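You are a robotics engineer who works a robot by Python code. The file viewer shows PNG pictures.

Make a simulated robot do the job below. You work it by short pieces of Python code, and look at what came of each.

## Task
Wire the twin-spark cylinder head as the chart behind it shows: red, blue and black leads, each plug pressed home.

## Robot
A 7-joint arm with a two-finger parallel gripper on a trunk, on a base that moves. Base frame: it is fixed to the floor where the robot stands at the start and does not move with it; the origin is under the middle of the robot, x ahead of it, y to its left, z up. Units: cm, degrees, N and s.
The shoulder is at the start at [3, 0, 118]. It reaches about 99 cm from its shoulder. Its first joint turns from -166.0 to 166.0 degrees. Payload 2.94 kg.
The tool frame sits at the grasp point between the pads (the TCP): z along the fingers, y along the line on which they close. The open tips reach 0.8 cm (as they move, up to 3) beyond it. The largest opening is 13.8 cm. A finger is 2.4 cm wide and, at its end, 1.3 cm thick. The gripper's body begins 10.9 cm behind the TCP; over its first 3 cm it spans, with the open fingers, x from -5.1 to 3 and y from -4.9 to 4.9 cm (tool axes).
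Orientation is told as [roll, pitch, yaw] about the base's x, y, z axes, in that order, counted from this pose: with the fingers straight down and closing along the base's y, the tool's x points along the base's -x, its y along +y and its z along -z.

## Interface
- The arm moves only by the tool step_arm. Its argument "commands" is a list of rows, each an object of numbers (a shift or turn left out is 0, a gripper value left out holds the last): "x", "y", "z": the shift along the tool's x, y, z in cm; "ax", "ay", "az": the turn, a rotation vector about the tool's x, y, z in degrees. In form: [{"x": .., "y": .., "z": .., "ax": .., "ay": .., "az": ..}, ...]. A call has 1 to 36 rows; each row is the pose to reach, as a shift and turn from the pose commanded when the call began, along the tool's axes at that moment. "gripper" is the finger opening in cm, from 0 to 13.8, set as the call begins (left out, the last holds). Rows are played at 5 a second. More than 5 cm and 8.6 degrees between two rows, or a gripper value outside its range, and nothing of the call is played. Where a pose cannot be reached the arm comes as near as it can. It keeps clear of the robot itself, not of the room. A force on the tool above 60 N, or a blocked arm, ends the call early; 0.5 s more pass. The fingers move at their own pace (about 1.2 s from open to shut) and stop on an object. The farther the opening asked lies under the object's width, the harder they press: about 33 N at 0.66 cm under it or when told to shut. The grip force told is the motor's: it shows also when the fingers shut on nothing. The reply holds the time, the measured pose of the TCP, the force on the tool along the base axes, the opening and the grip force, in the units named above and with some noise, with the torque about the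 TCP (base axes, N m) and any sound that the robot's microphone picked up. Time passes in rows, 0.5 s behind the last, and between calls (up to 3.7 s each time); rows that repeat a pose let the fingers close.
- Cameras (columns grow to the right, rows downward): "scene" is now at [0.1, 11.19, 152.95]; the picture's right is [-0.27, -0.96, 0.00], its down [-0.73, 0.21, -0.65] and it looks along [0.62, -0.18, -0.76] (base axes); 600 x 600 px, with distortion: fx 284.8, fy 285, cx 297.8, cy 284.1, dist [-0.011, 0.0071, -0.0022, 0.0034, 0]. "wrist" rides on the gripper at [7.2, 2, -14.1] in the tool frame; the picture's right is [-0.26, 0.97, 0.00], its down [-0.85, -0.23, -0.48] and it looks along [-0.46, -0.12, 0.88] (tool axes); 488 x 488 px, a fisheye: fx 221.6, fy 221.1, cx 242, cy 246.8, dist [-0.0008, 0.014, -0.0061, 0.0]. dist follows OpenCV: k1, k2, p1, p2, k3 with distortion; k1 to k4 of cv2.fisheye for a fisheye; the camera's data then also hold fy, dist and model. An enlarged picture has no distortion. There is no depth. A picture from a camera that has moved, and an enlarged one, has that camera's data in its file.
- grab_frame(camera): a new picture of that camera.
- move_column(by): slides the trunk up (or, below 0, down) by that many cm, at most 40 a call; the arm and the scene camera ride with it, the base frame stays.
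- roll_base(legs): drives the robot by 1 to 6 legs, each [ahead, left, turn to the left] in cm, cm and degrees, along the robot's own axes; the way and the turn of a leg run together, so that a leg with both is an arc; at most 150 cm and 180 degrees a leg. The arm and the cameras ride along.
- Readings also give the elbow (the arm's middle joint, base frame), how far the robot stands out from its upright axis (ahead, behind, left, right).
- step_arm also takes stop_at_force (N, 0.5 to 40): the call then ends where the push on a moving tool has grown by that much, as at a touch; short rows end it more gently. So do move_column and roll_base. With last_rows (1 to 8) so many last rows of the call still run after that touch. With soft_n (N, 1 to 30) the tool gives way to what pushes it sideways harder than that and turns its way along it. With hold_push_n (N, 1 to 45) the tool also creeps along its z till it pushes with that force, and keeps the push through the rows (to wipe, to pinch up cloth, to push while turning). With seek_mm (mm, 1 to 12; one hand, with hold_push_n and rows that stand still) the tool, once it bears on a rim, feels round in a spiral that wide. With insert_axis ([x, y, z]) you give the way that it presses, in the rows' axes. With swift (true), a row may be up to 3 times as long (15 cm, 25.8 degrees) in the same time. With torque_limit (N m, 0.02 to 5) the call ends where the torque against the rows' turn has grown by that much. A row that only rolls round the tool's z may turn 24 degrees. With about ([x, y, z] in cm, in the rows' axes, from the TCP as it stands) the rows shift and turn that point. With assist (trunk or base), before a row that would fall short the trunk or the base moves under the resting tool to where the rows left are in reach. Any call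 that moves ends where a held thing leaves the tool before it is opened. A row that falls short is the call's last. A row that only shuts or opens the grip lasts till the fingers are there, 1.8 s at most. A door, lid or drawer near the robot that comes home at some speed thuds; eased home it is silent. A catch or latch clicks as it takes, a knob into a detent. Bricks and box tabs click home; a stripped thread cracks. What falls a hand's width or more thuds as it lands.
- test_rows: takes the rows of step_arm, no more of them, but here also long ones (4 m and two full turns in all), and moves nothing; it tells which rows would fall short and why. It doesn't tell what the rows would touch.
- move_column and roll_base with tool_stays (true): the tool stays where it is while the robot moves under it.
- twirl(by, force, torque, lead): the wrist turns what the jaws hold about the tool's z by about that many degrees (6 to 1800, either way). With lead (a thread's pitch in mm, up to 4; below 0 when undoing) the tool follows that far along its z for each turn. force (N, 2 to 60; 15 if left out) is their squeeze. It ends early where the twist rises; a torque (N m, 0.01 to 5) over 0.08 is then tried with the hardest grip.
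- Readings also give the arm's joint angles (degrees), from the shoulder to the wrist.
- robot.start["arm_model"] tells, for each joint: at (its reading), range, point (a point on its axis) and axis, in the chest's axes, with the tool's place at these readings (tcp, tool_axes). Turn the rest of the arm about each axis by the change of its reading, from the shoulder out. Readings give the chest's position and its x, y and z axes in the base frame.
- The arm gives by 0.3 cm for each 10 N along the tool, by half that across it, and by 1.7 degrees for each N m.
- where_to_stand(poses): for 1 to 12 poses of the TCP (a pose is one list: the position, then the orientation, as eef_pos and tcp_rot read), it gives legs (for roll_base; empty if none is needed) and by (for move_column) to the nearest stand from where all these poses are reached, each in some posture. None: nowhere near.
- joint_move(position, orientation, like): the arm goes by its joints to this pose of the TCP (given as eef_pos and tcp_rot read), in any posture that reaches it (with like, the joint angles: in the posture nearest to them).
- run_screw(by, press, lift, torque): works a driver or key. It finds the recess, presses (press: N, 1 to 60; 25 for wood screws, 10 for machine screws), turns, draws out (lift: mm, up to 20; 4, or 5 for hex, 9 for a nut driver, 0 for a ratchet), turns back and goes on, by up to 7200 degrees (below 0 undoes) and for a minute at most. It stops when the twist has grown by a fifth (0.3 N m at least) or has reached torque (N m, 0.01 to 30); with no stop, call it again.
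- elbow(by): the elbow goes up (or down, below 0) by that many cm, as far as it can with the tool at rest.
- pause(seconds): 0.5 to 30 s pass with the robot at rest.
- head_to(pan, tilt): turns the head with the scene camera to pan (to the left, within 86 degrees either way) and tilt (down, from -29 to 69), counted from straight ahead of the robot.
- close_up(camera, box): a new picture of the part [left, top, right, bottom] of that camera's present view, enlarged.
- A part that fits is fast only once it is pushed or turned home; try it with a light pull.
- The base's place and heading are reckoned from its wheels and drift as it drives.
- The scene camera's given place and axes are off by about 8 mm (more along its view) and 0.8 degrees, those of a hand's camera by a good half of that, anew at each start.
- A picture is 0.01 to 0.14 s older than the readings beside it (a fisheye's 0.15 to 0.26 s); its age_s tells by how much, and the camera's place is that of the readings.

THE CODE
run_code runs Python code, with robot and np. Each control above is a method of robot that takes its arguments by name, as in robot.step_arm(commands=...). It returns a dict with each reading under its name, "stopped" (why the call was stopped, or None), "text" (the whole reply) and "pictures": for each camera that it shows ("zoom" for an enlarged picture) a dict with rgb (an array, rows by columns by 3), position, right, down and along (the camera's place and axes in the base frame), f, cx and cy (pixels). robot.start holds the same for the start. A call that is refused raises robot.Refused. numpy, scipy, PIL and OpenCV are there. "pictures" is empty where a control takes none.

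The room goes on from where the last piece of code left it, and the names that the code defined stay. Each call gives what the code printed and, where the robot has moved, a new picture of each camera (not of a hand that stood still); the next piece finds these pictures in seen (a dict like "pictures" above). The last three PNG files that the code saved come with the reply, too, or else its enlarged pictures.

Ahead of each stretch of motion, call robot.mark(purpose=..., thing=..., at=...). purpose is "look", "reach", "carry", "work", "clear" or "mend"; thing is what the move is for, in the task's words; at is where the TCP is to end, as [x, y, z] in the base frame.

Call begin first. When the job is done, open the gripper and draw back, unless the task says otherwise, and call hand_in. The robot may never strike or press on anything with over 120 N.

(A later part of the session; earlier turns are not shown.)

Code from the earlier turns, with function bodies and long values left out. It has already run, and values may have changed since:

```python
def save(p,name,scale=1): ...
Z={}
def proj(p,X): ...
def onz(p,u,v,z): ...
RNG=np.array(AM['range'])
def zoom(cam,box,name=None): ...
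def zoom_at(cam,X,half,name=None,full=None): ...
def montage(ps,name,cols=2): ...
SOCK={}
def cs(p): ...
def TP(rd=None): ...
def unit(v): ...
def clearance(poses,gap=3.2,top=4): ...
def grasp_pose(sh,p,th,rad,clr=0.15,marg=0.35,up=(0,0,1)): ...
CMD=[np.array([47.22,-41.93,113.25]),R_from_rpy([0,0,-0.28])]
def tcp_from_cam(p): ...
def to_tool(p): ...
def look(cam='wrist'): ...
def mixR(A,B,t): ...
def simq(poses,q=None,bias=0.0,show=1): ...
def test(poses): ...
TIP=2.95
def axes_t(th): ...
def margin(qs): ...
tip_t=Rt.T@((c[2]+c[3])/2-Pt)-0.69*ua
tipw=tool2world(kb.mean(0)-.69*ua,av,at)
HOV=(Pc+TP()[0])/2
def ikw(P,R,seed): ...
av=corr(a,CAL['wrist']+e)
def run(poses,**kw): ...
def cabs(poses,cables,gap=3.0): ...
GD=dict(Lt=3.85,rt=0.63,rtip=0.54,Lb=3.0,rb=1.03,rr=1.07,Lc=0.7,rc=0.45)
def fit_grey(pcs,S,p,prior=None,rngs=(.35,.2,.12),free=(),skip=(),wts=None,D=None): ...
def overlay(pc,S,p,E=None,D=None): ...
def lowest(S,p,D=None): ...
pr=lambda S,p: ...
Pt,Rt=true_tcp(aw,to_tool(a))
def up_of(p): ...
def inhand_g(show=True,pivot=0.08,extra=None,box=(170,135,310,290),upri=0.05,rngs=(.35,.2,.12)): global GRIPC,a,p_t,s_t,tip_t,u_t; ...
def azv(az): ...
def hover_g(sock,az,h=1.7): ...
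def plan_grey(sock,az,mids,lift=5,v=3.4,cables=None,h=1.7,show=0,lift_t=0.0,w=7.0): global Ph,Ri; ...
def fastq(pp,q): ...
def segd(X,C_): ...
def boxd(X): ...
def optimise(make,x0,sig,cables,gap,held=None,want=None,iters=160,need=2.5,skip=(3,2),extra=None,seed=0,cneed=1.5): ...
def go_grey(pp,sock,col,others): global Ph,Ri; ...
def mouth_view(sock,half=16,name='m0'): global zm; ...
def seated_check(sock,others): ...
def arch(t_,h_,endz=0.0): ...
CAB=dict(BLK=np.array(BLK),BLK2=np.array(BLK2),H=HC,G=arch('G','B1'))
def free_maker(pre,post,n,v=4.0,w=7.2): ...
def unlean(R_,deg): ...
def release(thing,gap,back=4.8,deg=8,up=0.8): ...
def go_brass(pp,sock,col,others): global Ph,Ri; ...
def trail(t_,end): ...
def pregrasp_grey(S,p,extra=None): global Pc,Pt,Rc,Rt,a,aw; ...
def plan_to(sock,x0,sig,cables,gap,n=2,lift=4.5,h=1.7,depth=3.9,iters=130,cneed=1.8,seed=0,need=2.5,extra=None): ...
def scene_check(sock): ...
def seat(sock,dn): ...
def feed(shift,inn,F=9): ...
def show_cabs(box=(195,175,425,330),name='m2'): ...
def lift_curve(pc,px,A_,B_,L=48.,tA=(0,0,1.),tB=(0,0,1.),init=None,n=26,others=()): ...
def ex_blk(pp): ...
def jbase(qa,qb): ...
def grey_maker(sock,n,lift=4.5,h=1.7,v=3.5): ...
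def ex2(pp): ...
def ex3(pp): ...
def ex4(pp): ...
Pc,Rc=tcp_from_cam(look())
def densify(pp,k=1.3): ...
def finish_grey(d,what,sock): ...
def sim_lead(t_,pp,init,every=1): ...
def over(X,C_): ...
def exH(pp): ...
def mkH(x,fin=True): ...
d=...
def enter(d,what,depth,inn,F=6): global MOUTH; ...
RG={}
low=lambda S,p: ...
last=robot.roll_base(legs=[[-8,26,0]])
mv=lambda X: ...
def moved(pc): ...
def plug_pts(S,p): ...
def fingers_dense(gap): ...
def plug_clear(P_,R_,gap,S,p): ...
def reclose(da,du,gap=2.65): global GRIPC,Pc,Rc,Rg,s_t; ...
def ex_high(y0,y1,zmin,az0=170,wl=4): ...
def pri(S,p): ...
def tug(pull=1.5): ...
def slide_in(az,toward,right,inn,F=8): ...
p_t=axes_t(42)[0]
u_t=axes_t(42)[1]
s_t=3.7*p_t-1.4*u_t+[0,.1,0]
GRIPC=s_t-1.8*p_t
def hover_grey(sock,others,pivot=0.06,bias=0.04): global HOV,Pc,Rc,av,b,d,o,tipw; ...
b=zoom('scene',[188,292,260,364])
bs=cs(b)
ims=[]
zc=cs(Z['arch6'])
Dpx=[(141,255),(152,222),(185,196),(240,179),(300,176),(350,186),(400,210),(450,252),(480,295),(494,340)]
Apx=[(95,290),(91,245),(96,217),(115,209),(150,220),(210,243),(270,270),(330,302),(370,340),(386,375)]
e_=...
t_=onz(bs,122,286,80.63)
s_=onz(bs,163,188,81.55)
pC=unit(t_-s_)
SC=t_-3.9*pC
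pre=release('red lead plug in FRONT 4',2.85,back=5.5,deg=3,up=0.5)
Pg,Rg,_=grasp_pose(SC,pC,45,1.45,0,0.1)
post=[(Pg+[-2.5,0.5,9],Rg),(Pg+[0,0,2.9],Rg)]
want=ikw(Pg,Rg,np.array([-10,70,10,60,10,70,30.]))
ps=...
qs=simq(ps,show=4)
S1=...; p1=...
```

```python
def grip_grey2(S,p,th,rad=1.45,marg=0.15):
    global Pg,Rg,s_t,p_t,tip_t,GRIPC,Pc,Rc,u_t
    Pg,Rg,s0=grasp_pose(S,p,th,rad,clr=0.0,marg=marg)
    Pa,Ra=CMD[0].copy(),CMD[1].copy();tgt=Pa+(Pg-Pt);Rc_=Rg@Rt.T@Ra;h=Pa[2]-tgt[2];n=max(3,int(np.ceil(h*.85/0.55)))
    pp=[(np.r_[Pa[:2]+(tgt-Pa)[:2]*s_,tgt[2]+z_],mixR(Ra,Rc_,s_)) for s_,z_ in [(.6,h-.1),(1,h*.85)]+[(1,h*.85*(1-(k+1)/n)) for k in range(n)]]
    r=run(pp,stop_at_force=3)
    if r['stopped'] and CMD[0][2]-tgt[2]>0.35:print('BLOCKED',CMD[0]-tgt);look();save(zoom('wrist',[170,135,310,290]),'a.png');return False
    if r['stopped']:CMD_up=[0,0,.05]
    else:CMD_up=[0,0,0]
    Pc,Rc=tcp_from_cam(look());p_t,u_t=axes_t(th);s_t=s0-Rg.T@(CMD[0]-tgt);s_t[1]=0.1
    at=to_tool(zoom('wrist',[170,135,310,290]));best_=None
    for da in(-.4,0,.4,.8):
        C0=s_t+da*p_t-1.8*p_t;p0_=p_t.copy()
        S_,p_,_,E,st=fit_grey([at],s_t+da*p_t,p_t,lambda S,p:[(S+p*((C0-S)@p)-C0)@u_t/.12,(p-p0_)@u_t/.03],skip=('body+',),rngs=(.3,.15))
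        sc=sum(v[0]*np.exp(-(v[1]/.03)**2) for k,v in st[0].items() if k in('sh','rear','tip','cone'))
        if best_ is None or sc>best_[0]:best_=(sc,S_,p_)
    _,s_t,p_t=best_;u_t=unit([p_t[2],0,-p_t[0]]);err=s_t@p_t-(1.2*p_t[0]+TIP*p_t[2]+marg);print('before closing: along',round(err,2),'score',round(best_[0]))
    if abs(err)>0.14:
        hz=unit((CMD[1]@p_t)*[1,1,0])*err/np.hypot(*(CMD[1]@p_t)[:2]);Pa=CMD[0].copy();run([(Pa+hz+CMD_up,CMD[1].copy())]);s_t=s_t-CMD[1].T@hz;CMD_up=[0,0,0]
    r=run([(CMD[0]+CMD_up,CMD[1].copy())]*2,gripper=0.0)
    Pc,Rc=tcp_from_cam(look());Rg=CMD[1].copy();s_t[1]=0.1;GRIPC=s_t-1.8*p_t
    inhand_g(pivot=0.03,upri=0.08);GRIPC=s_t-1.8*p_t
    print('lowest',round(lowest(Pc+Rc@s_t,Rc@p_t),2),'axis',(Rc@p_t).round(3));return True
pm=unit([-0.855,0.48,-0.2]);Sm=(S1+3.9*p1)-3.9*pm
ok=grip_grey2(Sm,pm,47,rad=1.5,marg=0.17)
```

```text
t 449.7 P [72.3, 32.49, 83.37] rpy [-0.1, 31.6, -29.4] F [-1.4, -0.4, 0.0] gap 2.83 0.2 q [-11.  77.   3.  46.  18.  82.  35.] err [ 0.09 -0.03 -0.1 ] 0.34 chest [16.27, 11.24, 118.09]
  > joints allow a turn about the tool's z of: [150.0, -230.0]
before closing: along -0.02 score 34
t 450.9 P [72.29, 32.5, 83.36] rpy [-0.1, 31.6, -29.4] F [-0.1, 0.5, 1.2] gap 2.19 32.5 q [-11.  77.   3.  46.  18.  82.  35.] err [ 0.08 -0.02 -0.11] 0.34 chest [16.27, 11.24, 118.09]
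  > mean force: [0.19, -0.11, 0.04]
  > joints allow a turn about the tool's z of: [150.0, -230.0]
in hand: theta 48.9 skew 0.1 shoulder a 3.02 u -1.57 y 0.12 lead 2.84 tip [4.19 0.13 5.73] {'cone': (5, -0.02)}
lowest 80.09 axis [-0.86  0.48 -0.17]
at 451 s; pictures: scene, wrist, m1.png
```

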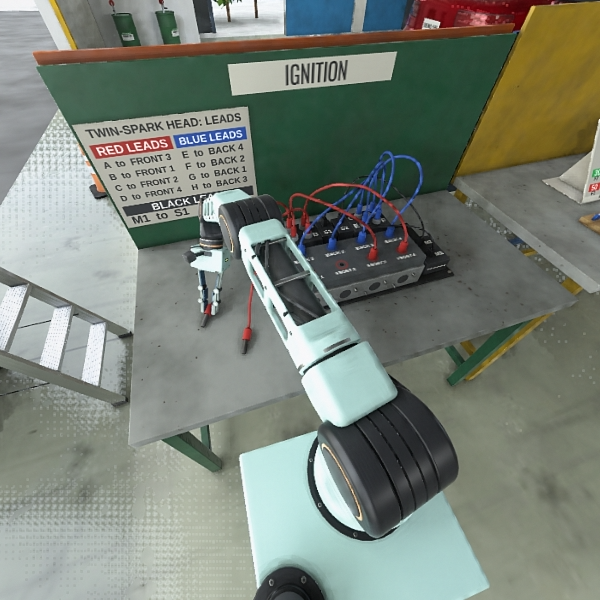

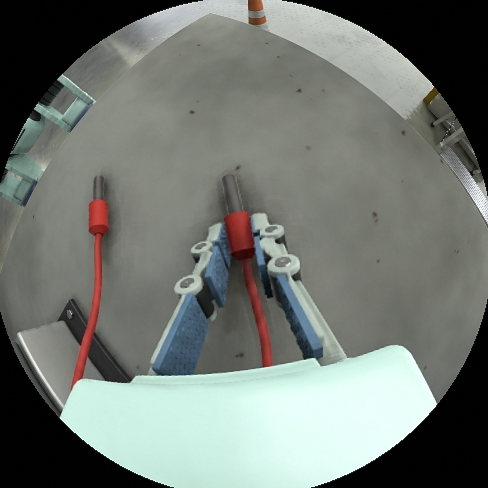

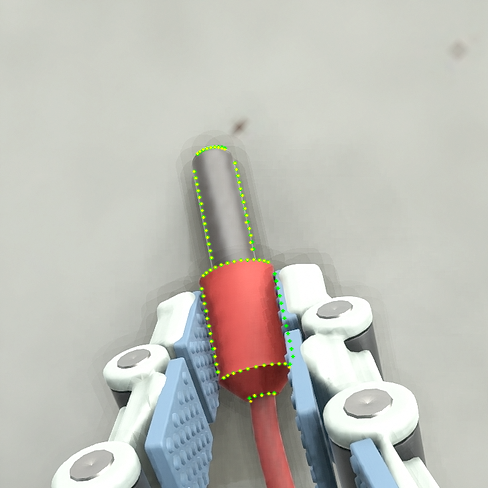

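```python
import inspect
BASE=None;VERT=3.0; C_={k:v for k,v in CAB.items() if k!='C'}
print(CMD[0],last['joint angles'],p_t,u_t,tip_t)
ps,x_=plan_to('F2',[185, 63,25,96,.25,0,0, 63,5,101,.7,0,0],[5]+[2,3,1.5,.07,6,6]*2,C_,2.2,extra=ex_high(-3,12,99,185),iters=170)
ps=densify(ps,1.2)
qs=simq(ps,show=2)
print([np.round(P_+R_@tip_t,0).tolist() for P_,R_ in ps[::2]])
```

```text
[72.21 32.52 83.47] [-11.2, 77.2, 3.0, 45.9, 17.6, 81.8, 35.4] [0.75 0.   0.66] [ 0.66  0.   -0.75] [4.19 0.13 5.73]
cost 1145 rows 26 margins [107.  42. 131.  22.  68.  32.  16.] max step 14.0 q2 min 13.0 end q [  57.   37.   16.  124.   96.   34. -156.] box 4.4 cable 1.0
[200.16, 59.06, 18.19, 98.96, 0.07, 9.54, -24.72, 60.13, 3.31, 100.9, 0.75, 18.37, 2.38]
{'BLK': (9.5, 19), 'BLK2': (18.3, 19), 'H': (9.7, 21), 'G': (8.5, 17), 'F': (5.2, 18), 'E': (17.8, 22), 'A': (0.8, 18), 'D': (10.5, 18), 'B': (4.5, 3)} end clearance [((0.2, 0), ('finger', 'head')), ((3.7, 0), ('finger', 'block')), ((4.5, 0), ('finger', 'studs'))]
0 [72. 33. 84.] [-11.  76.   3.  47.  18.  81.  35.] 0.0 elbow [ 54.  18. 123.]
2 [72. 33. 85.] [-11.  75.   3.  48.  18.  82.  35.] 0.0 elbow [ 54.  18. 124.]
4 [72. 32. 87.] [-11.  72.   3.  51.  18.  82.  35.] 0.0 elbow [ 54.  18. 126.]
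6 [71. 29. 91.] [-8. 60.  3. 68. 18. 73. 30.] 0.0 elbow [ 52.  16. 133.]
8 [69. 25. 94.] [-3. 47.  4. 85. 18. 63. 22.] 0.0 elbow [ 48.  13. 140.]
10 [66. 21. 98.] [ 2. 36.  5. 98. 20. 56. 13.] 0.0 elbow [ 43.  11. 145.]
12 [ 64.  17. 101.] [ 10.  27.   6. 108.  23.  52.   3.] 0.0 elbow [ 38.   8. 149.]
14 [ 63.  13. 104.] [ 18.  20.   7. 115.  27.  49. -11.] 0.0 elbow [ 34.   7. 151.]
16 [ 62.   9. 105.] [ 27.  15.   8. 120.  34.  46. -31.] 0.0 elbow [ 31.   6. 152.]
18 [ 62.   4. 106.] [ 36.  13.   9. 123.  43.  46. -54.] 0.0 elbow [ 29.   5. 152.]
20 [ 62.   0. 107.] [ 43.  14.   9. 124.  51.  46. -75.] 0.0 elbow [ 28.   3. 152.]
22 [ 64.  -3. 106.] [ 48.  17.  10. 125.  60.  42. -95.] 0.0 elbow [ 29.   2. 152.]
24 [ 66.  -6. 105.] [  52.   20.   13.  125.   72.   38. -117.] 0.0 elbow [ 29.  -1. 151.]
26 [ 67.  -8. 103.] [  56.   25.   15.  125.   83.   37. -136.] 0.0 elbow [ 30.  -3. 149.]
28 [ 67.  -8. 101.] [  56.   28.   15.  125.   87.   36. -142.] 0.0 elbow [ 31.  -5. 148.]
[[67.0, 36.0, 81.0], [67.0, 36.0, 82.0], [66.0, 36.0, 84.0], [65.0, 33.0, 88.0], [63.0, 29.0, 91.0], [62.0, 25.0, 94.0], [60.0, 21.0, 97.0], [59.0, 17.0, 99.0], [59.0, 12.0, 100.0], [60.0, 7.0, 100.0], [61.0, 3.0, 100.0], [63.0, -1.0, 99.0], [66.0, -5.0, 98.0], [68.0, -7.0, 96.0], [69.0, -7.0, 94.0]]
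at 451 s; pictures: none, as the robot has not moved
```

```python
print(RNG)
res={}
for seed,x0 in enumerate([[180, 62,22,96,.3,0,0, 62,3,101,.75,0,0],[170, 62,22,96,.35,10,0, 62,3,101,.8,10,0],[170, 62,22,96,.35,-10,0, 62,3,101,.8,-10,0],[160, 62,22,96,.5,0,0, 62,3,101,.9,0,0]]):
    res[seed]=plan_to('F2',x0,[5]+[2,3,1.5,.07,6,6]*2,C_,2.2,extra=ex_high(-3,12,99,x0[0]),iters=120,seed=seed)
```

```text
[[-164.  164.]
 [ -84.  118.]
 [-147.  147.]
 [   2.  147.]
 [-164.  164.]
 [-115.  115.]
 [-172.  172.]]
cost 1172 rows 27 margins [107.  42. 130.  21.  66.  32.  15.] max step 14.0 q2 min 13.0 end q [  57.   37.   17.  125.   98.   33. -157.] box 4.4 cable 1.1
[199.01, 63.16, 19.73, 99.21, 0.07, 12.33, -19.62, 59.71, 5.31, 102.73, 0.84, 22.39, 8.59]
{'BLK': (9.5, 20), 'BLK2': (18.4, 20), 'H': (9.7, 22), 'G': (8.4, 18), 'F': (5.2, 19), 'E': (17.9, 23), 'A': (0.8, 19), 'D': (10.5, 19), 'B': (4.0, 4)} end clearance [((0.2, 0), ('finger', 'head')), ((3.7, 0), ('finger', 'block')), ((4.5, 0), ('finger', 'studs'))]
cost 1396 rows 26 margins [123.  42. 139.  16.  46.  32.  10.] max step 18.0 q2 min 6.0 end q [  40.   34.    1.  131.  118.   39. -162.] box 4.6 cable 1.5
[189.46, 58.91, 34.33, 91.11, 0.2, -2.32, 0.23, 65.73, 9.78, 108.1, 0.8, 25.59, -1.88]
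{'BLK': (9.7, 19), 'BLK2': (18.6, 19), 'H': (9.8, 21), 'G': (6.7, 16), 'F': (5.3, 18), 'E': (18.2, 22), 'A': (1.2, 18), 'D': (10.9, 18), 'B': (7.9, 0)} end clearance [((0.2, 0), ('finger', 'head')), ((3.7, 0), ('finger', 'block')), ((4.5, 0), ('finger', 'studs'))]
cost 987 rows 24 margins [153.  42. 126.   7. 133.  32. 136.] max step 15.0 q2 min 10.0 end q [  7.  33. -20. 139. -23. -42.  18.] box 4.4 cable 2.3
[166.61, 60.92, 24.24, 96.13, 0.38, 4.26, 6.08, 67.44, 0.93, 101.26, 0.79, -7.95, 7.36]
{'BLK': (10.2, 17), 'BLK2': (18.9, 17), 'H': (10.4, 17), 'G': (5.0, 13), 'F': (5.5, 16), 'E': (18.7, 19), 'A': (2.3, 16), 'D': (12.0, 16), 'B': (6.0, 3)} end clearance [((0.2, 0), ('finger', 'head')), ((3.7, 0), ('finger', 'block')), ((4.5, 0), ('finger', 'studs'))]
cost 1283 rows 28 margins [115.  42. 137.  18.  52.  32.  10.] max step 15.0 q2 min 11.0 end q [  48.   35.    9.  129.  112.   36. -162.] box 4.4 cable 1.4
[192.8, 61.26, 22.0, 97.52, 0.35, 3.89, 17.97, 58.29, 4.12, 103.37, 0.78, 27.62, 2.68]
{'BLK': (9.6, 21), 'BLK2': (18.6, 21), 'H': (9.8, 23), 'G': (8.6, 20), 'F': (5.3, 20), 'E': (18.1, 24), 'A': (1.1, 20), 'D': (10.8, 20), 'B': (5.0, 3)} end clearance [((0.2, 0), ('finger', 'head')), ((3.7, 0), ('finger', 'block')), ((4.5, 0), ('finger', 'studs'))]
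at 451 s; pictures: none, as the robot has not moved
```

```python
x2=res[2][1].copy()
def exb(az0):
    e0=ex_high(-3,12,99,az0)
    return e0
out={}
for seed,az0 in enumerate([175,182]):
    x0=x2.copy();x0[0]=az0
    out[seed]=plan_to('F2',x0,[3]+[1.5,2,1.2,.05,5,5]*2,C_,2.2,extra=exb(az0),iters=150,seed=seed+5)
```

```text
cost 1021 rows 26 margins [151.  42. 127.   8. 124.  32. 136.] max step 14.0 q2 min 13.0 end q [ 12.  33. -19. 138. -30. -43.  18.] box 4.4 cable 2.1
[170.81, 59.99, 25.79, 100.76, 0.37, 5.46, -1.11, 70.92, 1.29, 100.34, 0.75, -15.1, 6.43]
{'BLK': (10.1, 19), 'BLK2': (18.8, 19), 'H': (10.3, 19), 'G': (2.4, 15), 'F': (4.9, 17), 'E': (18.7, 20), 'A': (1.8, 17), 'D': (11.7, 18), 'B': (6.7, 12)} end clearance [((0.2, 0), ('finger', 'head')), ((3.7, 0), ('finger', 'block')), ((4.5, 0), ('finger', 'studs'))]
cost 1001 rows 24 margins [141.  42. 119.  10. 110.  32. 136.] max step 14.0 q2 min 12.0 end q [ 10.  34. -24. 137. -41. -47.  23.] box 4.4 cable 1.9
[176.28, 64.26, 29.12, 96.4, 0.42, -7.83, 12.23, 68.03, 1.96, 100.3, 0.8, -19.18, 7.38]
{'BLK': (10.1, 17), 'BLK2': (18.7, 17), 'H': (10.1, 19), 'G': (4.6, 13), 'F': (5.5, 16), 'E': (18.6, 18), 'A': (1.8, 16), 'D': (11.5, 16), 'B': (5.6, 9)} end clearance [((0.2, 0), ('finger', 'head')), ((3.7, 0), ('finger', 'block')), ((4.5, 0), ('finger', 'studs'))]
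at 451 s; pictures: none, as the robot has not moved
```

```python
ps=densify(out[1][0],1.25)
qs=simq(ps,show=2)
print([np.round(P_+R_@tip_t,0).tolist() for P_,R_ in ps[::2]])
print(clearance(ps[3:],2.2))
Ls=sim_lead('C',ps,CAB['C'][2:-1])
print(type(Ls),np.shape(Ls))
```

```text
0 [72. 33. 84.] [-11.  76.   3.  47.  18.  81.  35.] 0.0 elbow [ 54.  18. 123.]
2 [72. 33. 85.] [-11.  75.   3.  48.  18.  82.  35.] 0.0 elbow [ 54.  18. 124.]
4 [72. 33. 87.] [-11.  73.   3.  49.  18.  83.  36.] 0.0 elbow [ 54.  18. 126.]
6 [71. 32. 91.] [-13.  63.   1.  60.  15.  78.  35.] 0.0 elbow [ 52.  19. 132.]
8 [70. 30. 96.] [-17.  51.  -2.  72.   9.  73.  35.] 0.0 elbow [ 48.  20. 138.]
10 [ 69.  27. 100.] [-21.  41.  -5.  82.   3.  67.  35.] 0.0 elbow [ 44.  20. 143.]
12 [ 69.  23. 103.] [-23.  33.  -8.  92.  -4.  60.  34.] 0.0 elbow [ 40.  19. 146.]
14 [ 69.  18. 104.] [-23.  26. -11. 101. -10.  51.  32.] 0.0 elbow [ 37.  18. 149.]
16 [ 69.  12. 105.] [-23.  21. -15. 110. -18.  41.  32.] 0.0 elbow [ 34.  17. 151.]
18 [ 69.   7. 106.] [-23.  16. -20. 118. -28.  29.  33.] 0.0 elbow [ 32.  15. 152.]
20 [ 69.   2. 106.] [-21.  12. -26. 127. -37.  13.  35.] 0.0 elbow [ 30.  14. 153.]
22 [ 68.  -2. 105.] [ -6.  12. -24. 134. -43.  -7.  32.] 0.0 elbow [ 30.  11. 153.]
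24 [ 67.  -6. 104.] [  9.  16. -22. 137. -53. -28.  34.] 0.0 elbow [ 32.   8. 152.]
26 [ 67.  -7. 102.] [ 12.  22. -23. 137. -51. -36.  31.] 0.0 elbow [ 35.   7. 150.]
27 [ 67.  -7. 101.] [ 11.  23. -23. 137. -49. -37.  29.] 0.0 elbow [ 36.   7. 150.]
[[67.0, 36.0, 81.0], [67.0, 36.0, 82.0], [67.0, 36.0, 84.0], [66.0, 34.0, 88.0], [65.0, 32.0, 92.0], [65.0, 28.0, 95.0], [65.0, 23.0, 97.0], [66.0, 18.0, 98.0], [66.0, 12.0, 99.0], [67.0, 6.0, 99.0], [68.0, 1.0, 99.0], [68.0, -3.0, 98.0], [69.0, -7.0, 97.0], [69.0, -7.0, 95.0]]
[((2.4, 0), ('finger', 'table')), ((5.8, 24), ('finger', 'head')), ((9.3, 24), ('finger', 'block')), ((10.1, 24), ('finger', 'studs'))]
<class 'list'> (28, 27, 3)
at 451 s; pictures: none, as the robot has not moved
```

```python
for i in range(0,len(Ls),3):
    X=np.array(Ls[i]);print(i,'top',X[:,2].max().round(1),'overA',over(X,CAB['A']),'overB',over(X,CAB['B']),'overG',over(X,CAB['G']),'dist A',round(segd(X[3:],CAB['A']),1))
print(np.round(Ls[-1],1).tolist())
z_=show_cabs()
```

```text
0 top 105.6 overA [] overB [] overG [] dist A 3.4
3 top 106.4 overA [] overB [] overG [] dist A 3.5
6 top 109.0 overA [] overB [] overG [] dist A 3.6
9 top 113.0 overA [] overB [] overG [] dist A 3.9
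12 top 116.5 overA [] overB [] overG [] dist A 4.2
15 top 118.8 overA [] overB [16.9] overG [] dist A 4.5
18 top 120.4 overA [] overB [16.0] overG [] dist A 4.8
21 top 120.3 overA [7.2] overB [15.9] overG [18.0] dist A 2.5
24 top 119.1 overA [2.5] overB [14.8] overG [11.1] dist A 0.5
27 top 117.5 overA [1.4] overB [13.0] overG [9.1] dist A 0.1
[[88.4, 3.1, 97.1], [88.4, 3.1, 99.1], [88.4, 3.1, 101.1], [88.4, 3.0, 103.1], [88.2, 3.0, 105.1], [88.0, 2.8, 107.1], [87.5, 2.6, 109.0], [86.9, 2.3, 110.9], [86.0, 1.8, 112.6], [84.9, 1.2, 114.2], [83.6, 0.5, 115.5], [82.1, -0.3, 116.5], [80.4, -1.2, 117.2], [78.7, -2.1, 117.5], [76.9, -3.0, 117.3], [75.2, -3.9, 116.7], [73.7, -4.7, 115.8], [72.3, -5.5, 114.5], [71.1, -6.1, 113.0], [70.2, -6.6, 111.3], [69.5, -6.9, 109.5], [69.0, -7.2, 107.6], [68.7, -7.4, 105.6], [68.5, -7.5, 103.6], [68.4, -7.5, 101.6], [68.3, -7.6, 99.8], [68.3, -7.6, 98.0]]
at 451 s; pictures: m2.png
```

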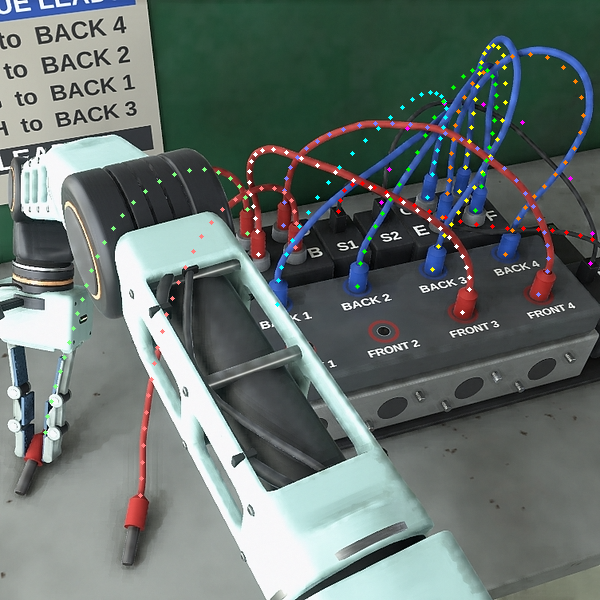

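```python
ok=go_grey(ps,'F2','red',['F1']);print(ok,last['joint angles'],last['wrist_force'])
```

```text
TEST: every row is in reach
t 456.7 P [67.07, -7.54, 101.0] rpy [-0.4, -48.9, -3.7] F [0.1, -0.3, -0.8] gap 2.19 32.8 q [ 15.  23. -19. 137. -48. -36.  28.] err [ 0.1  -0.07 -0.11] 0.33 chest [16.26, 11.15, 118.19]
  > joints allow a turn about the tool's z of: [310.0, -280.0]
F2 78 [-0.39  0.02]; F1 88 [-0.37 -0.23]; 
in hand: theta 49.5 skew -0.2 shoulder a 3.01 u -1.58 y 0.12 lead 2.83 tip [4.23 0.1  5.69] {'tube+': (14, -0.02)}
view err [ 0.1   0.23 -0.07 -0.05  0.07  0.03] res 0.4
d [-0.03  0.08 -1.93] plug axis [-0.01 -0.01 -1.  ] scene px of tip [187.7  222.25]
True [14.6, 22.9, -19.2, 136.9, -47.9, -36.1, 27.8] [0.1, -0.3, -0.8]
at 457 s; pictures: scene, wrist, obs.png, m1.png
```

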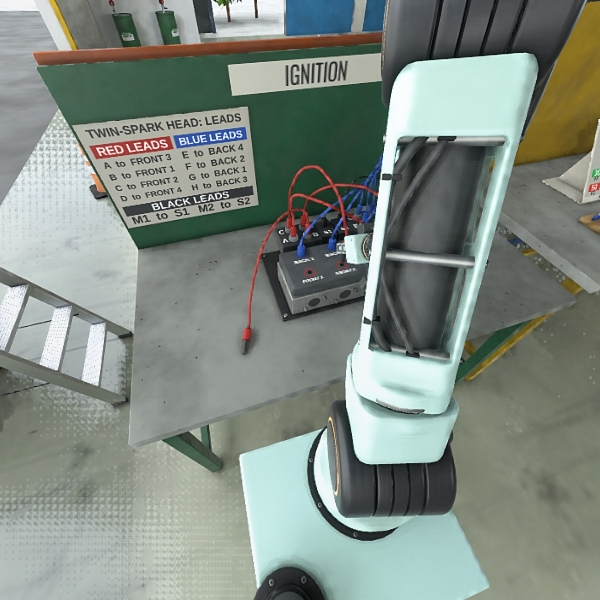

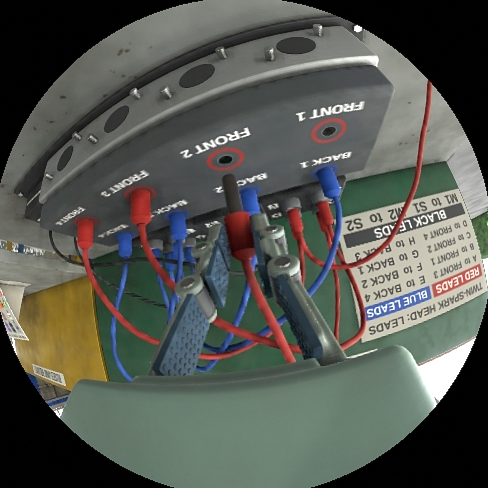

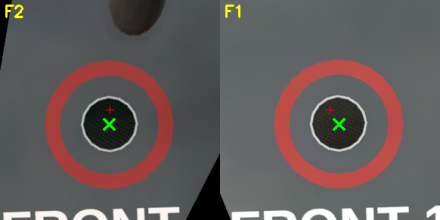

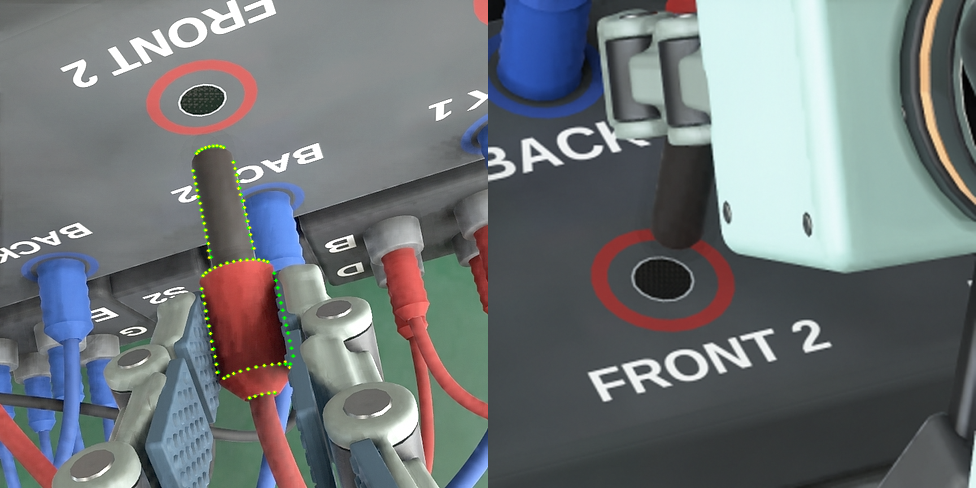

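```python
e_=scene_check('F2');print(d)
```

```text
scene offset [ 0.04 -0.    0.  ] 66
tip shift by scene [-0.58  0.22  0.25] along ray -0.65 [{'tube+': (14, 0.0), 'tube-': (10, -0.03), 'tip': (9, 0.02)}]
[-0.03  0.08 -1.93]
at 457 s; pictures: m0.png
```

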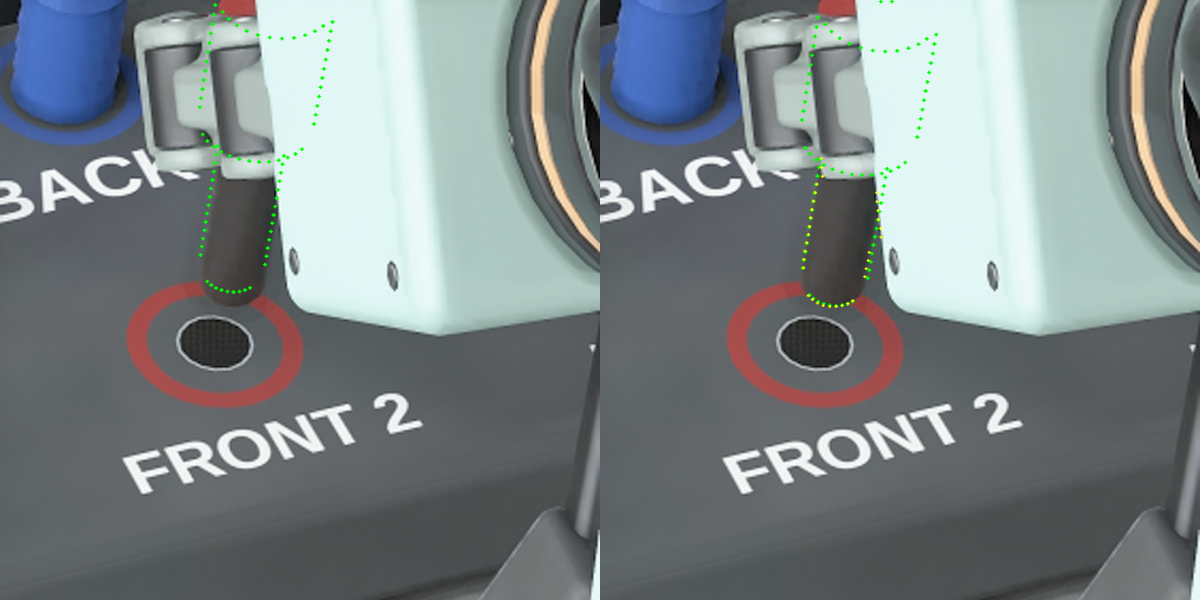

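```python
d0=d.copy();hover_grey('F2',['F1'],pivot=0.02);e_=scene_check('F2');print(d0,d,TP()[0],HOV)
```

```text
F2 85 [-0.39  0.02]; F1 85 [-0.37 -0.23]; 
in hand: theta 49.6 skew -0.1 shoulder a 3.01 u -1.58 y 0.12 lead 2.83 tip [4.23 0.11 5.68] {'tube+': (14, -0.02), 'cone': (5, 0.02)}
view err [ 0.1   0.23 -0.07 -0.05  0.07  0.03] res 0.4
d [-0.02  0.08 -1.94] plug axis [-0.01 -0.01 -1.  ] scene px of tip [187.69 222.38]
scene offset [ 0.04 -0.    0.  ] 66
tip shift by scene [-0.57  0.22  0.24] along ray -0.64 [{'tube+': (14, 0.0), 'tube-': (10, -0.03), 'tip': (9, 0.02)}]
[-0.03  0.08 -1.93] [-0.02  0.08 -1.94] [ 67.07  -7.54 101.  ] [ 67.04  -7.55 101.05]
at 457 s; pictures: obs.png, m1.png, m0.png
```

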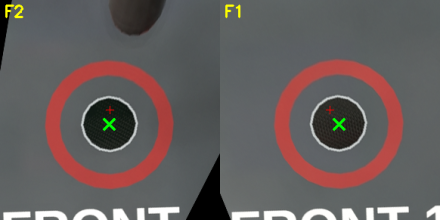

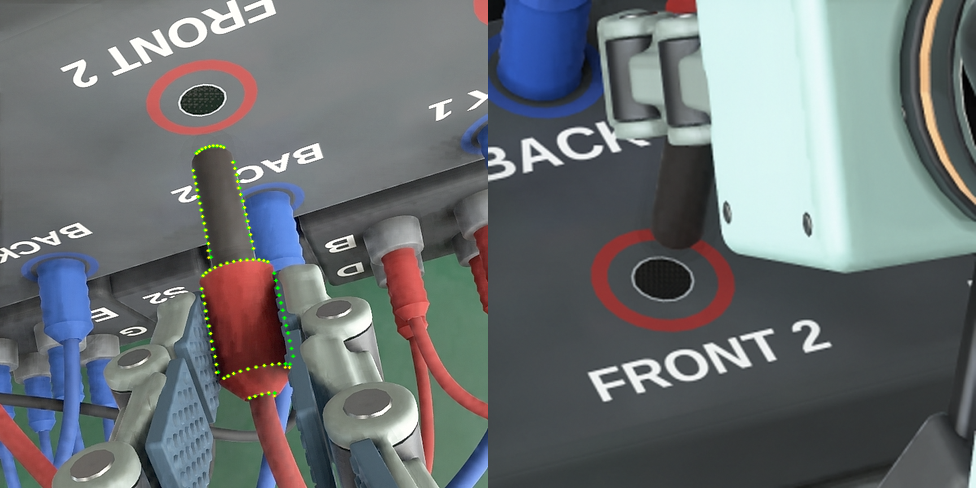

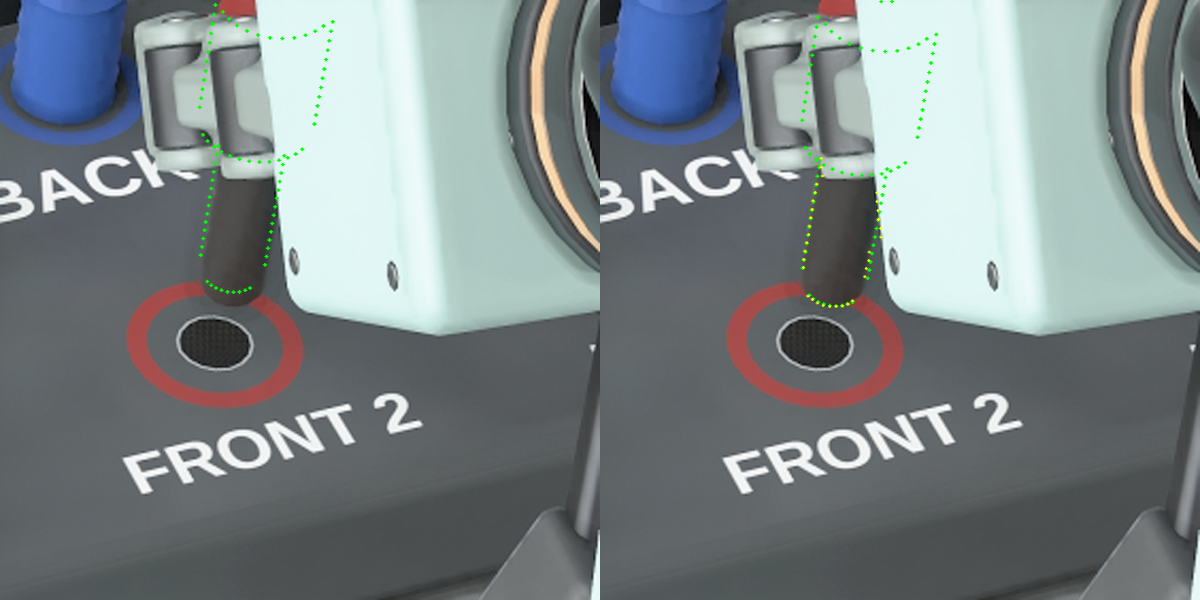

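```python
look();look('scene')
full=seen['wrist'];uv=proj(to_tool(full),tip_t);zw=zoom('wrist',[uv[0]-24,uv[1]-34,uv[0]+24,uv[1]+14])
zs=zoom_at('scene',SOCK['F2']+[0,0,1.2],9)
g=lambda p:np.clip(255*(np.asarray(p['rgb'])/255.)**0.55,0,255).astype(np.uint8)
montage([g(zw),g(zs)],'m0')
print(seen['scene']['position'],unit(SOCK['F2']-seen['scene']['position']),unit(tipw-av['position']),av['position'],GD)
```

```text
[ 16.32  22.4  153.15] [ 0.61 -0.35 -0.71] [ 0.83 -0.16 -0.53] [ 51.94  -4.25 105.  ] {'Lt': 3.9, 'rt': 0.625, 'rtip': 0.54, 'Lb': 3.0, 'rb': 1.07, 'rr': 1.05, 'Lc': 0.64, 'rc': 0.45}
at 457 s; pictures: m0.png
```

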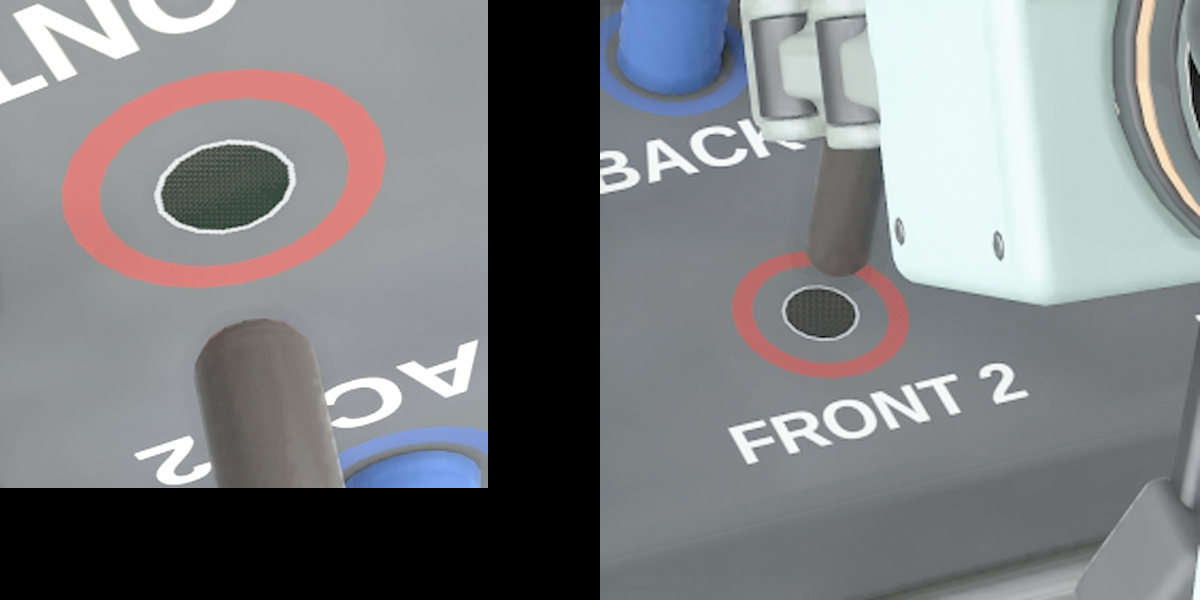

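```python
print(last['clock'],{k:v for k,v in seen['wrist'].items() if k in('age_s',)},{k:v for k,v in seen['scene'].items() if k in('age_s',)})
r=robot.pause(seconds=0.5);print(r['clock'],r['eef_pos'],r['tcp_rot'],last['eef_pos'])
hover_grey('F2',['F1'],pivot=0.02);e_=scene_check('F2');print(d,TP()[0],HOV)
```

```text
456.7 {'age_s': 0.201} {'age_s': 0.078}
457.2 [67.05, -7.52, 101.02] [-0.4, -48.7, -3.5] [67.07, -7.54, 101.0]
F2 95 [0.19 0.04]; F1 99 [0.18 0.08]; 
in hand: theta 49.6 skew -0.1 shoulder a 3.01 u -1.58 y 0.11 lead 2.83 tip [4.24 0.1  5.68] {}
view err [-0.07 -0.05 -0.07  0.04 -0.03 -0.02] res 0.2
d [ 0.08  0.11 -1.59] plug axis [-0.02 -0.01 -1.  ] scene px of tip [188.75 235.4 ]
scene offset [ 0.04 -0.    0.  ] 65
tip shift by scene [-0.02 -0.01  0.01] along ray -0.02 [{'tube+': (14, 0.01), 'tube-': (12, -0.03), 'tip': (9, 0.01)}]
[ 0.08  0.11 -1.59] [ 67.07  -7.54 101.  ] [ 67.06  -7.5  101.04]
at 457 s; pictures: scene, wrist, obs.png, m1.png, m0.png
```

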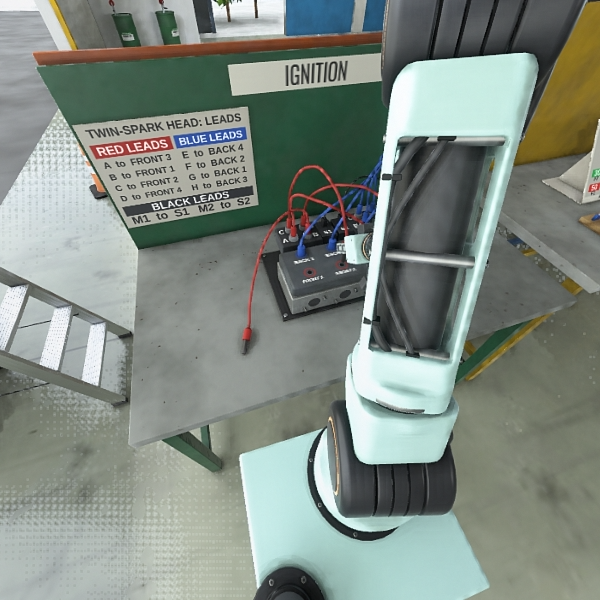

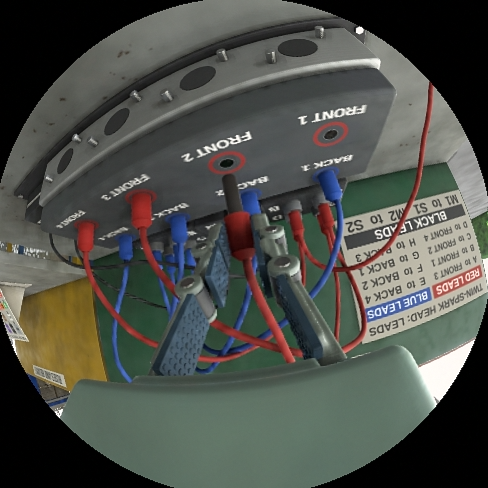

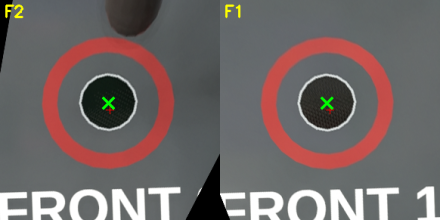

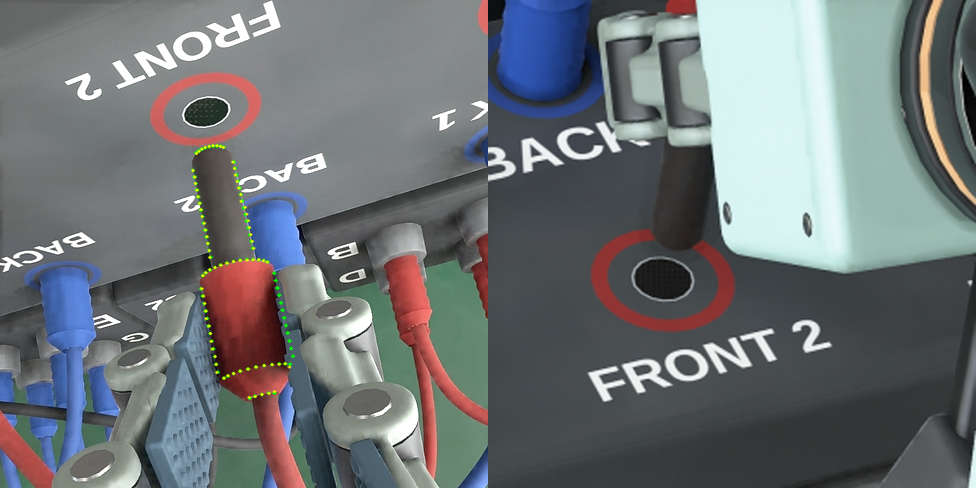

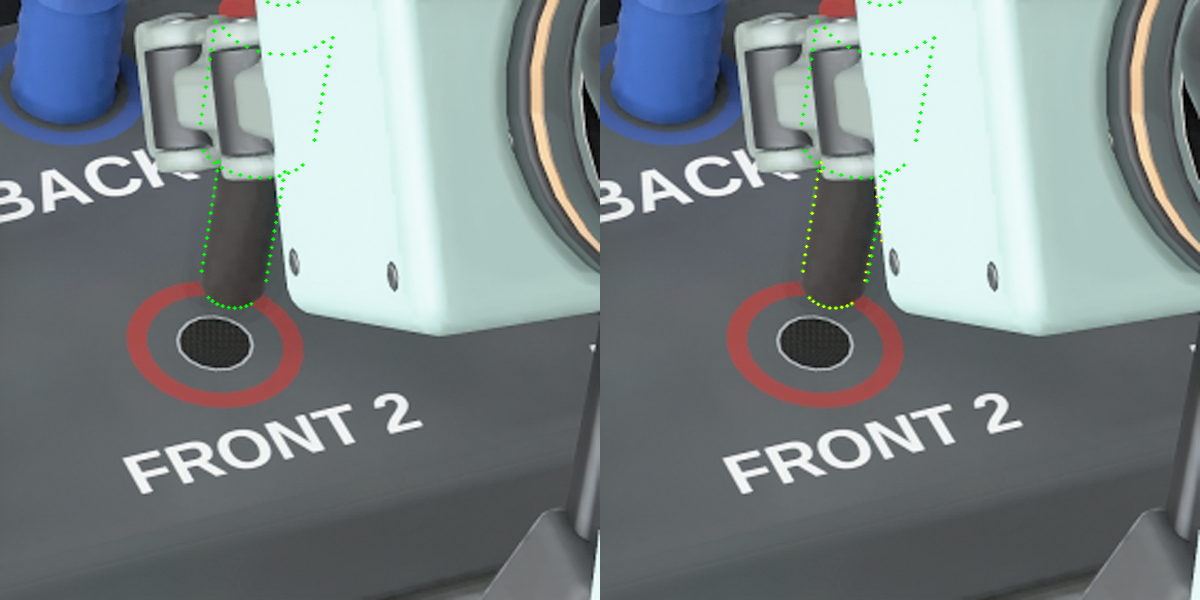

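```python
ok=finish_grey(d,'red lead from C into FRONT 2','F2');print(ok)
```

```text
t 459.7 P [67.03, -7.35, 97.83] rpy [-0.3, -49.1, -3.6] F [0.1, 1.0, 4.6] gap 2.19 32.9 q [ 14.  29. -19. 137. -42. -42.  23.] err [-0.02  0.02  0.2 ] 0.24 chest [16.21, 11.18, 118.2]
  > joints allow a turn about the tool's z of: [310.0, -270.0]
in by 1.67
t 462.2 P [66.96, -7.41, 95.47] rpy [-0.3, -49.7, -3.6] F [-2.8, 0.2, 20.9] gap 2.19 32.6 q [ 14.  34. -19. 136. -39. -46.  20.] err [-0.09 -0.04  0.98] 0.8 chest [16.05, 11.28, 118.21]
  > joints allow a turn about the tool's z of: [310.0, -270.0]
  > heard: snap
in by 3.95 of 3.9
t 463.1 P [67.17, -7.39, 95.59] rpy [-0.2, -48.8, -3.6] F [0.2, 0.2, -2.7] gap 2.19 33.1 q [ 14.  33. -19. 136. -40. -44.  20.] err [ 0.12 -0.02  0.02] 0.12 chest [16.22, 11.28, 118.19]
  > mean force: [0.97, -0.44, -1.66]
  > joints allow a turn about the tool's z of: [310.0, -270.0]
t 463.8 P [67.19, -7.4, 95.6] rpy [-0.3, -48.6, -3.7] F [-0.2, 0.1, -6.3] gap 2.19 33.4 q [ 14.  33. -19. 136. -40. -44.  21.] err [ 0.14 -0.03 -0.06] 0.39 chest [16.23, 11.27, 118.2]
  > mean force: [-0.41, 0.1, -6.06]
  > joints allow a turn about the tool's z of: [310.0, -270.0]
pull -6.06 rose 0.13
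seated True
True
at 464 s; pictures: scene, wrist, m0.png
```

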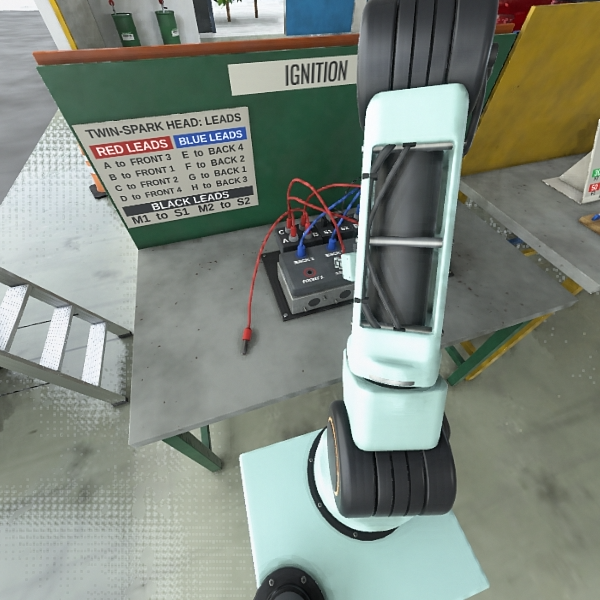

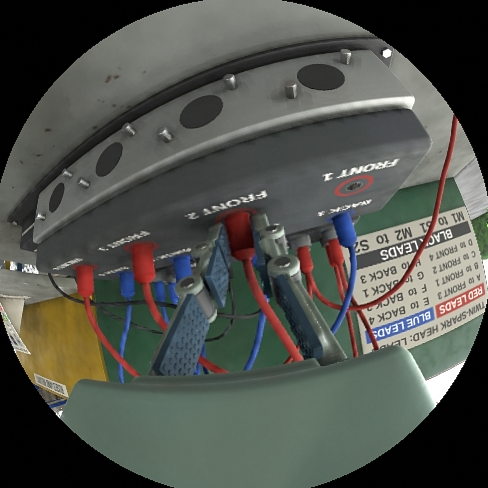

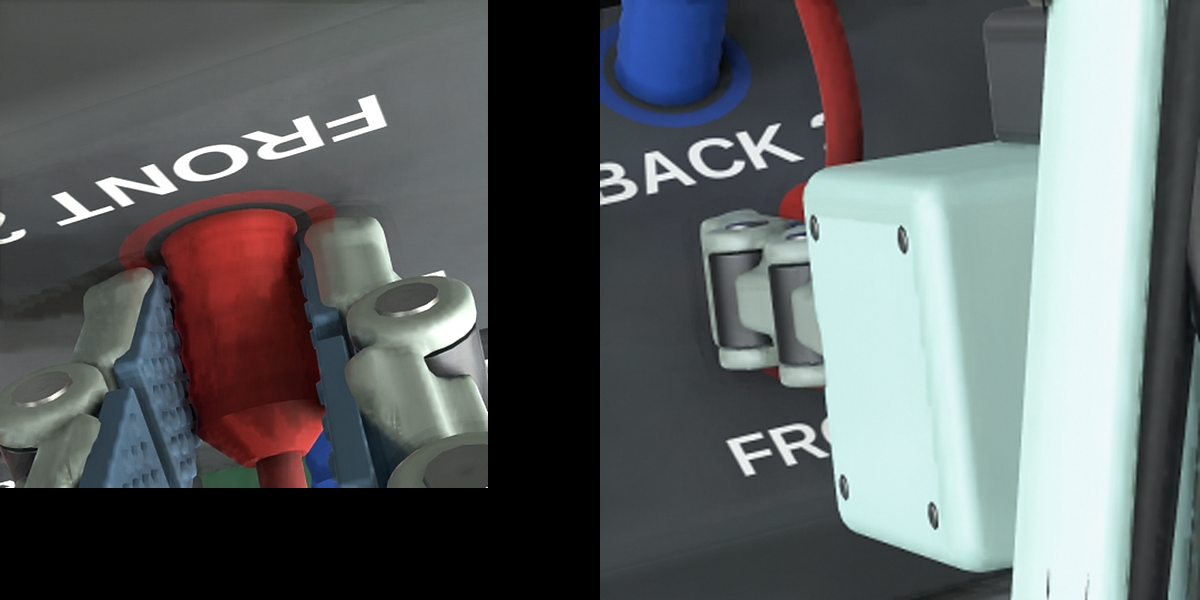

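```python
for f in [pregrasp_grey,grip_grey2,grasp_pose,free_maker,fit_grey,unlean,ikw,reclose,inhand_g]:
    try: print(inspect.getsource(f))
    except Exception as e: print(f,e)
print(RG['B'])
look('scene');S,p=RG['B'][:2]
zb=zoom_at('scene',S,14);zb2=zoom('scene',[215,160,365,370])
montage([overlay(cs(zb),S,p),zb2],'m0')
```

```text
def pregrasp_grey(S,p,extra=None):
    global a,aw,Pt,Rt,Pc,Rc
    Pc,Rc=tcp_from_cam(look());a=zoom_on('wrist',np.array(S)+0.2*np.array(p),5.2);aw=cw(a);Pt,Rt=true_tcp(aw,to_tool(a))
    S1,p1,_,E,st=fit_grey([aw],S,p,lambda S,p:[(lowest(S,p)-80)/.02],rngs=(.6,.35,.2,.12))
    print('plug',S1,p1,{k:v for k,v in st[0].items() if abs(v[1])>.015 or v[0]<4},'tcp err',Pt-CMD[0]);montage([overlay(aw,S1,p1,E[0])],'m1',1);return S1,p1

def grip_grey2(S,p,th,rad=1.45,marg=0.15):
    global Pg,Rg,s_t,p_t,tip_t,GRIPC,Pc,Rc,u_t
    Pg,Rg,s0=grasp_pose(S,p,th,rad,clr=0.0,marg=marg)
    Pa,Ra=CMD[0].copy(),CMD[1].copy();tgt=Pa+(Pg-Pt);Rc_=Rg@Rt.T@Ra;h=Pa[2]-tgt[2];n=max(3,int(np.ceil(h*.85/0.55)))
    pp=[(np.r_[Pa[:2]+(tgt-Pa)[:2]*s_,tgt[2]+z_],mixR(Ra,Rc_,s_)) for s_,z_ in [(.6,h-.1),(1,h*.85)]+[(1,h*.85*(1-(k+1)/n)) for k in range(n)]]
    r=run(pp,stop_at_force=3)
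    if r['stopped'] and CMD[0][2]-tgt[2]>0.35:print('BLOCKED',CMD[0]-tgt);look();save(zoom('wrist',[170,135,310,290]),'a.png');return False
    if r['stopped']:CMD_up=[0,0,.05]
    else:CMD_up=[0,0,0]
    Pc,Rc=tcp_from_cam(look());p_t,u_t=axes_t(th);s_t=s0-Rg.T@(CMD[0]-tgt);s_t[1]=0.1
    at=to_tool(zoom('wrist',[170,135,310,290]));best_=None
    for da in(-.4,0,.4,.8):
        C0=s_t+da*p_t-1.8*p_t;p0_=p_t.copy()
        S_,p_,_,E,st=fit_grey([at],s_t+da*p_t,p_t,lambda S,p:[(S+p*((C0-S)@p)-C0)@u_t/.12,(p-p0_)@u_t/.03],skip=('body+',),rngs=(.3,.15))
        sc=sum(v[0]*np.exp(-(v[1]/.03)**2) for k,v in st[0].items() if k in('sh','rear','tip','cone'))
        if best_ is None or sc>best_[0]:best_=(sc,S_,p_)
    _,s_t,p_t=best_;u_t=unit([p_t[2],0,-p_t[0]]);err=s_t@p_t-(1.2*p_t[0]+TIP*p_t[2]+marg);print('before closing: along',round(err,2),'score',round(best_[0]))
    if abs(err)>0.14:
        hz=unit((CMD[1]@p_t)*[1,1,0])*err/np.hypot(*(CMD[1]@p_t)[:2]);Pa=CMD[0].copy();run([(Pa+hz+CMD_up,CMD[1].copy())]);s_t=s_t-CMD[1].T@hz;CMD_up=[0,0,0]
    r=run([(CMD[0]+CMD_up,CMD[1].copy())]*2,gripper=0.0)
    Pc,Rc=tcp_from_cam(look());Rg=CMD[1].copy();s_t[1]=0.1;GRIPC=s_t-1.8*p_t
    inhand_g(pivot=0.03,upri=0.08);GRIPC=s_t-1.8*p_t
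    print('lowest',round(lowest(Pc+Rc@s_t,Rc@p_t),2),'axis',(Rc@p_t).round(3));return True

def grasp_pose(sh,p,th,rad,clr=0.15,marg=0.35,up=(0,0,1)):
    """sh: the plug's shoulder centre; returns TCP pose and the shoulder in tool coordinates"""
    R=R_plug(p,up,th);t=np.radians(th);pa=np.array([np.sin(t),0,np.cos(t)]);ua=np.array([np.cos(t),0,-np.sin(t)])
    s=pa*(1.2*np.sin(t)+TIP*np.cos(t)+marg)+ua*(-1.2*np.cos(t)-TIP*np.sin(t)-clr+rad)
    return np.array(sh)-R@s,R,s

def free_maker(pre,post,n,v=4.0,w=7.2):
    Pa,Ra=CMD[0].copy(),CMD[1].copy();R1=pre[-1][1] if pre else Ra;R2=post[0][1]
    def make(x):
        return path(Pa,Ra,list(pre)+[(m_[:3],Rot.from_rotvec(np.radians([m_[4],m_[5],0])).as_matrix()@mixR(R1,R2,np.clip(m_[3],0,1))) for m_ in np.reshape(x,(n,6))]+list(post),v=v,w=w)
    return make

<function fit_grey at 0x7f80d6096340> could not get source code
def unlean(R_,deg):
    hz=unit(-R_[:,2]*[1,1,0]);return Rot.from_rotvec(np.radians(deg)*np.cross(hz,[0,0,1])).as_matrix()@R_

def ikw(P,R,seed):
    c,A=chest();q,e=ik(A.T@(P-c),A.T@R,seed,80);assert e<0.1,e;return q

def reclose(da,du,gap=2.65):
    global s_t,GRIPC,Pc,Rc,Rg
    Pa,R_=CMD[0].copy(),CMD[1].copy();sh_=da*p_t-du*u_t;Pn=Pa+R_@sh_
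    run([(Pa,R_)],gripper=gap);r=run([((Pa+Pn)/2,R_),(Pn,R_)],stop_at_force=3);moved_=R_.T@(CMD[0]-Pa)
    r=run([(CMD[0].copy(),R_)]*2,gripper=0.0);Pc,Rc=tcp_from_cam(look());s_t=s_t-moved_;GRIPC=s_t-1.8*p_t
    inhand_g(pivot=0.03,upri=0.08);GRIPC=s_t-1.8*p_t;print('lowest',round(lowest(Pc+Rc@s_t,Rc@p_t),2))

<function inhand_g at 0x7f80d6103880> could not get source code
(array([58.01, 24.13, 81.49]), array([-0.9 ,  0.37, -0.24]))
at 464 s; pictures: m0.png
```

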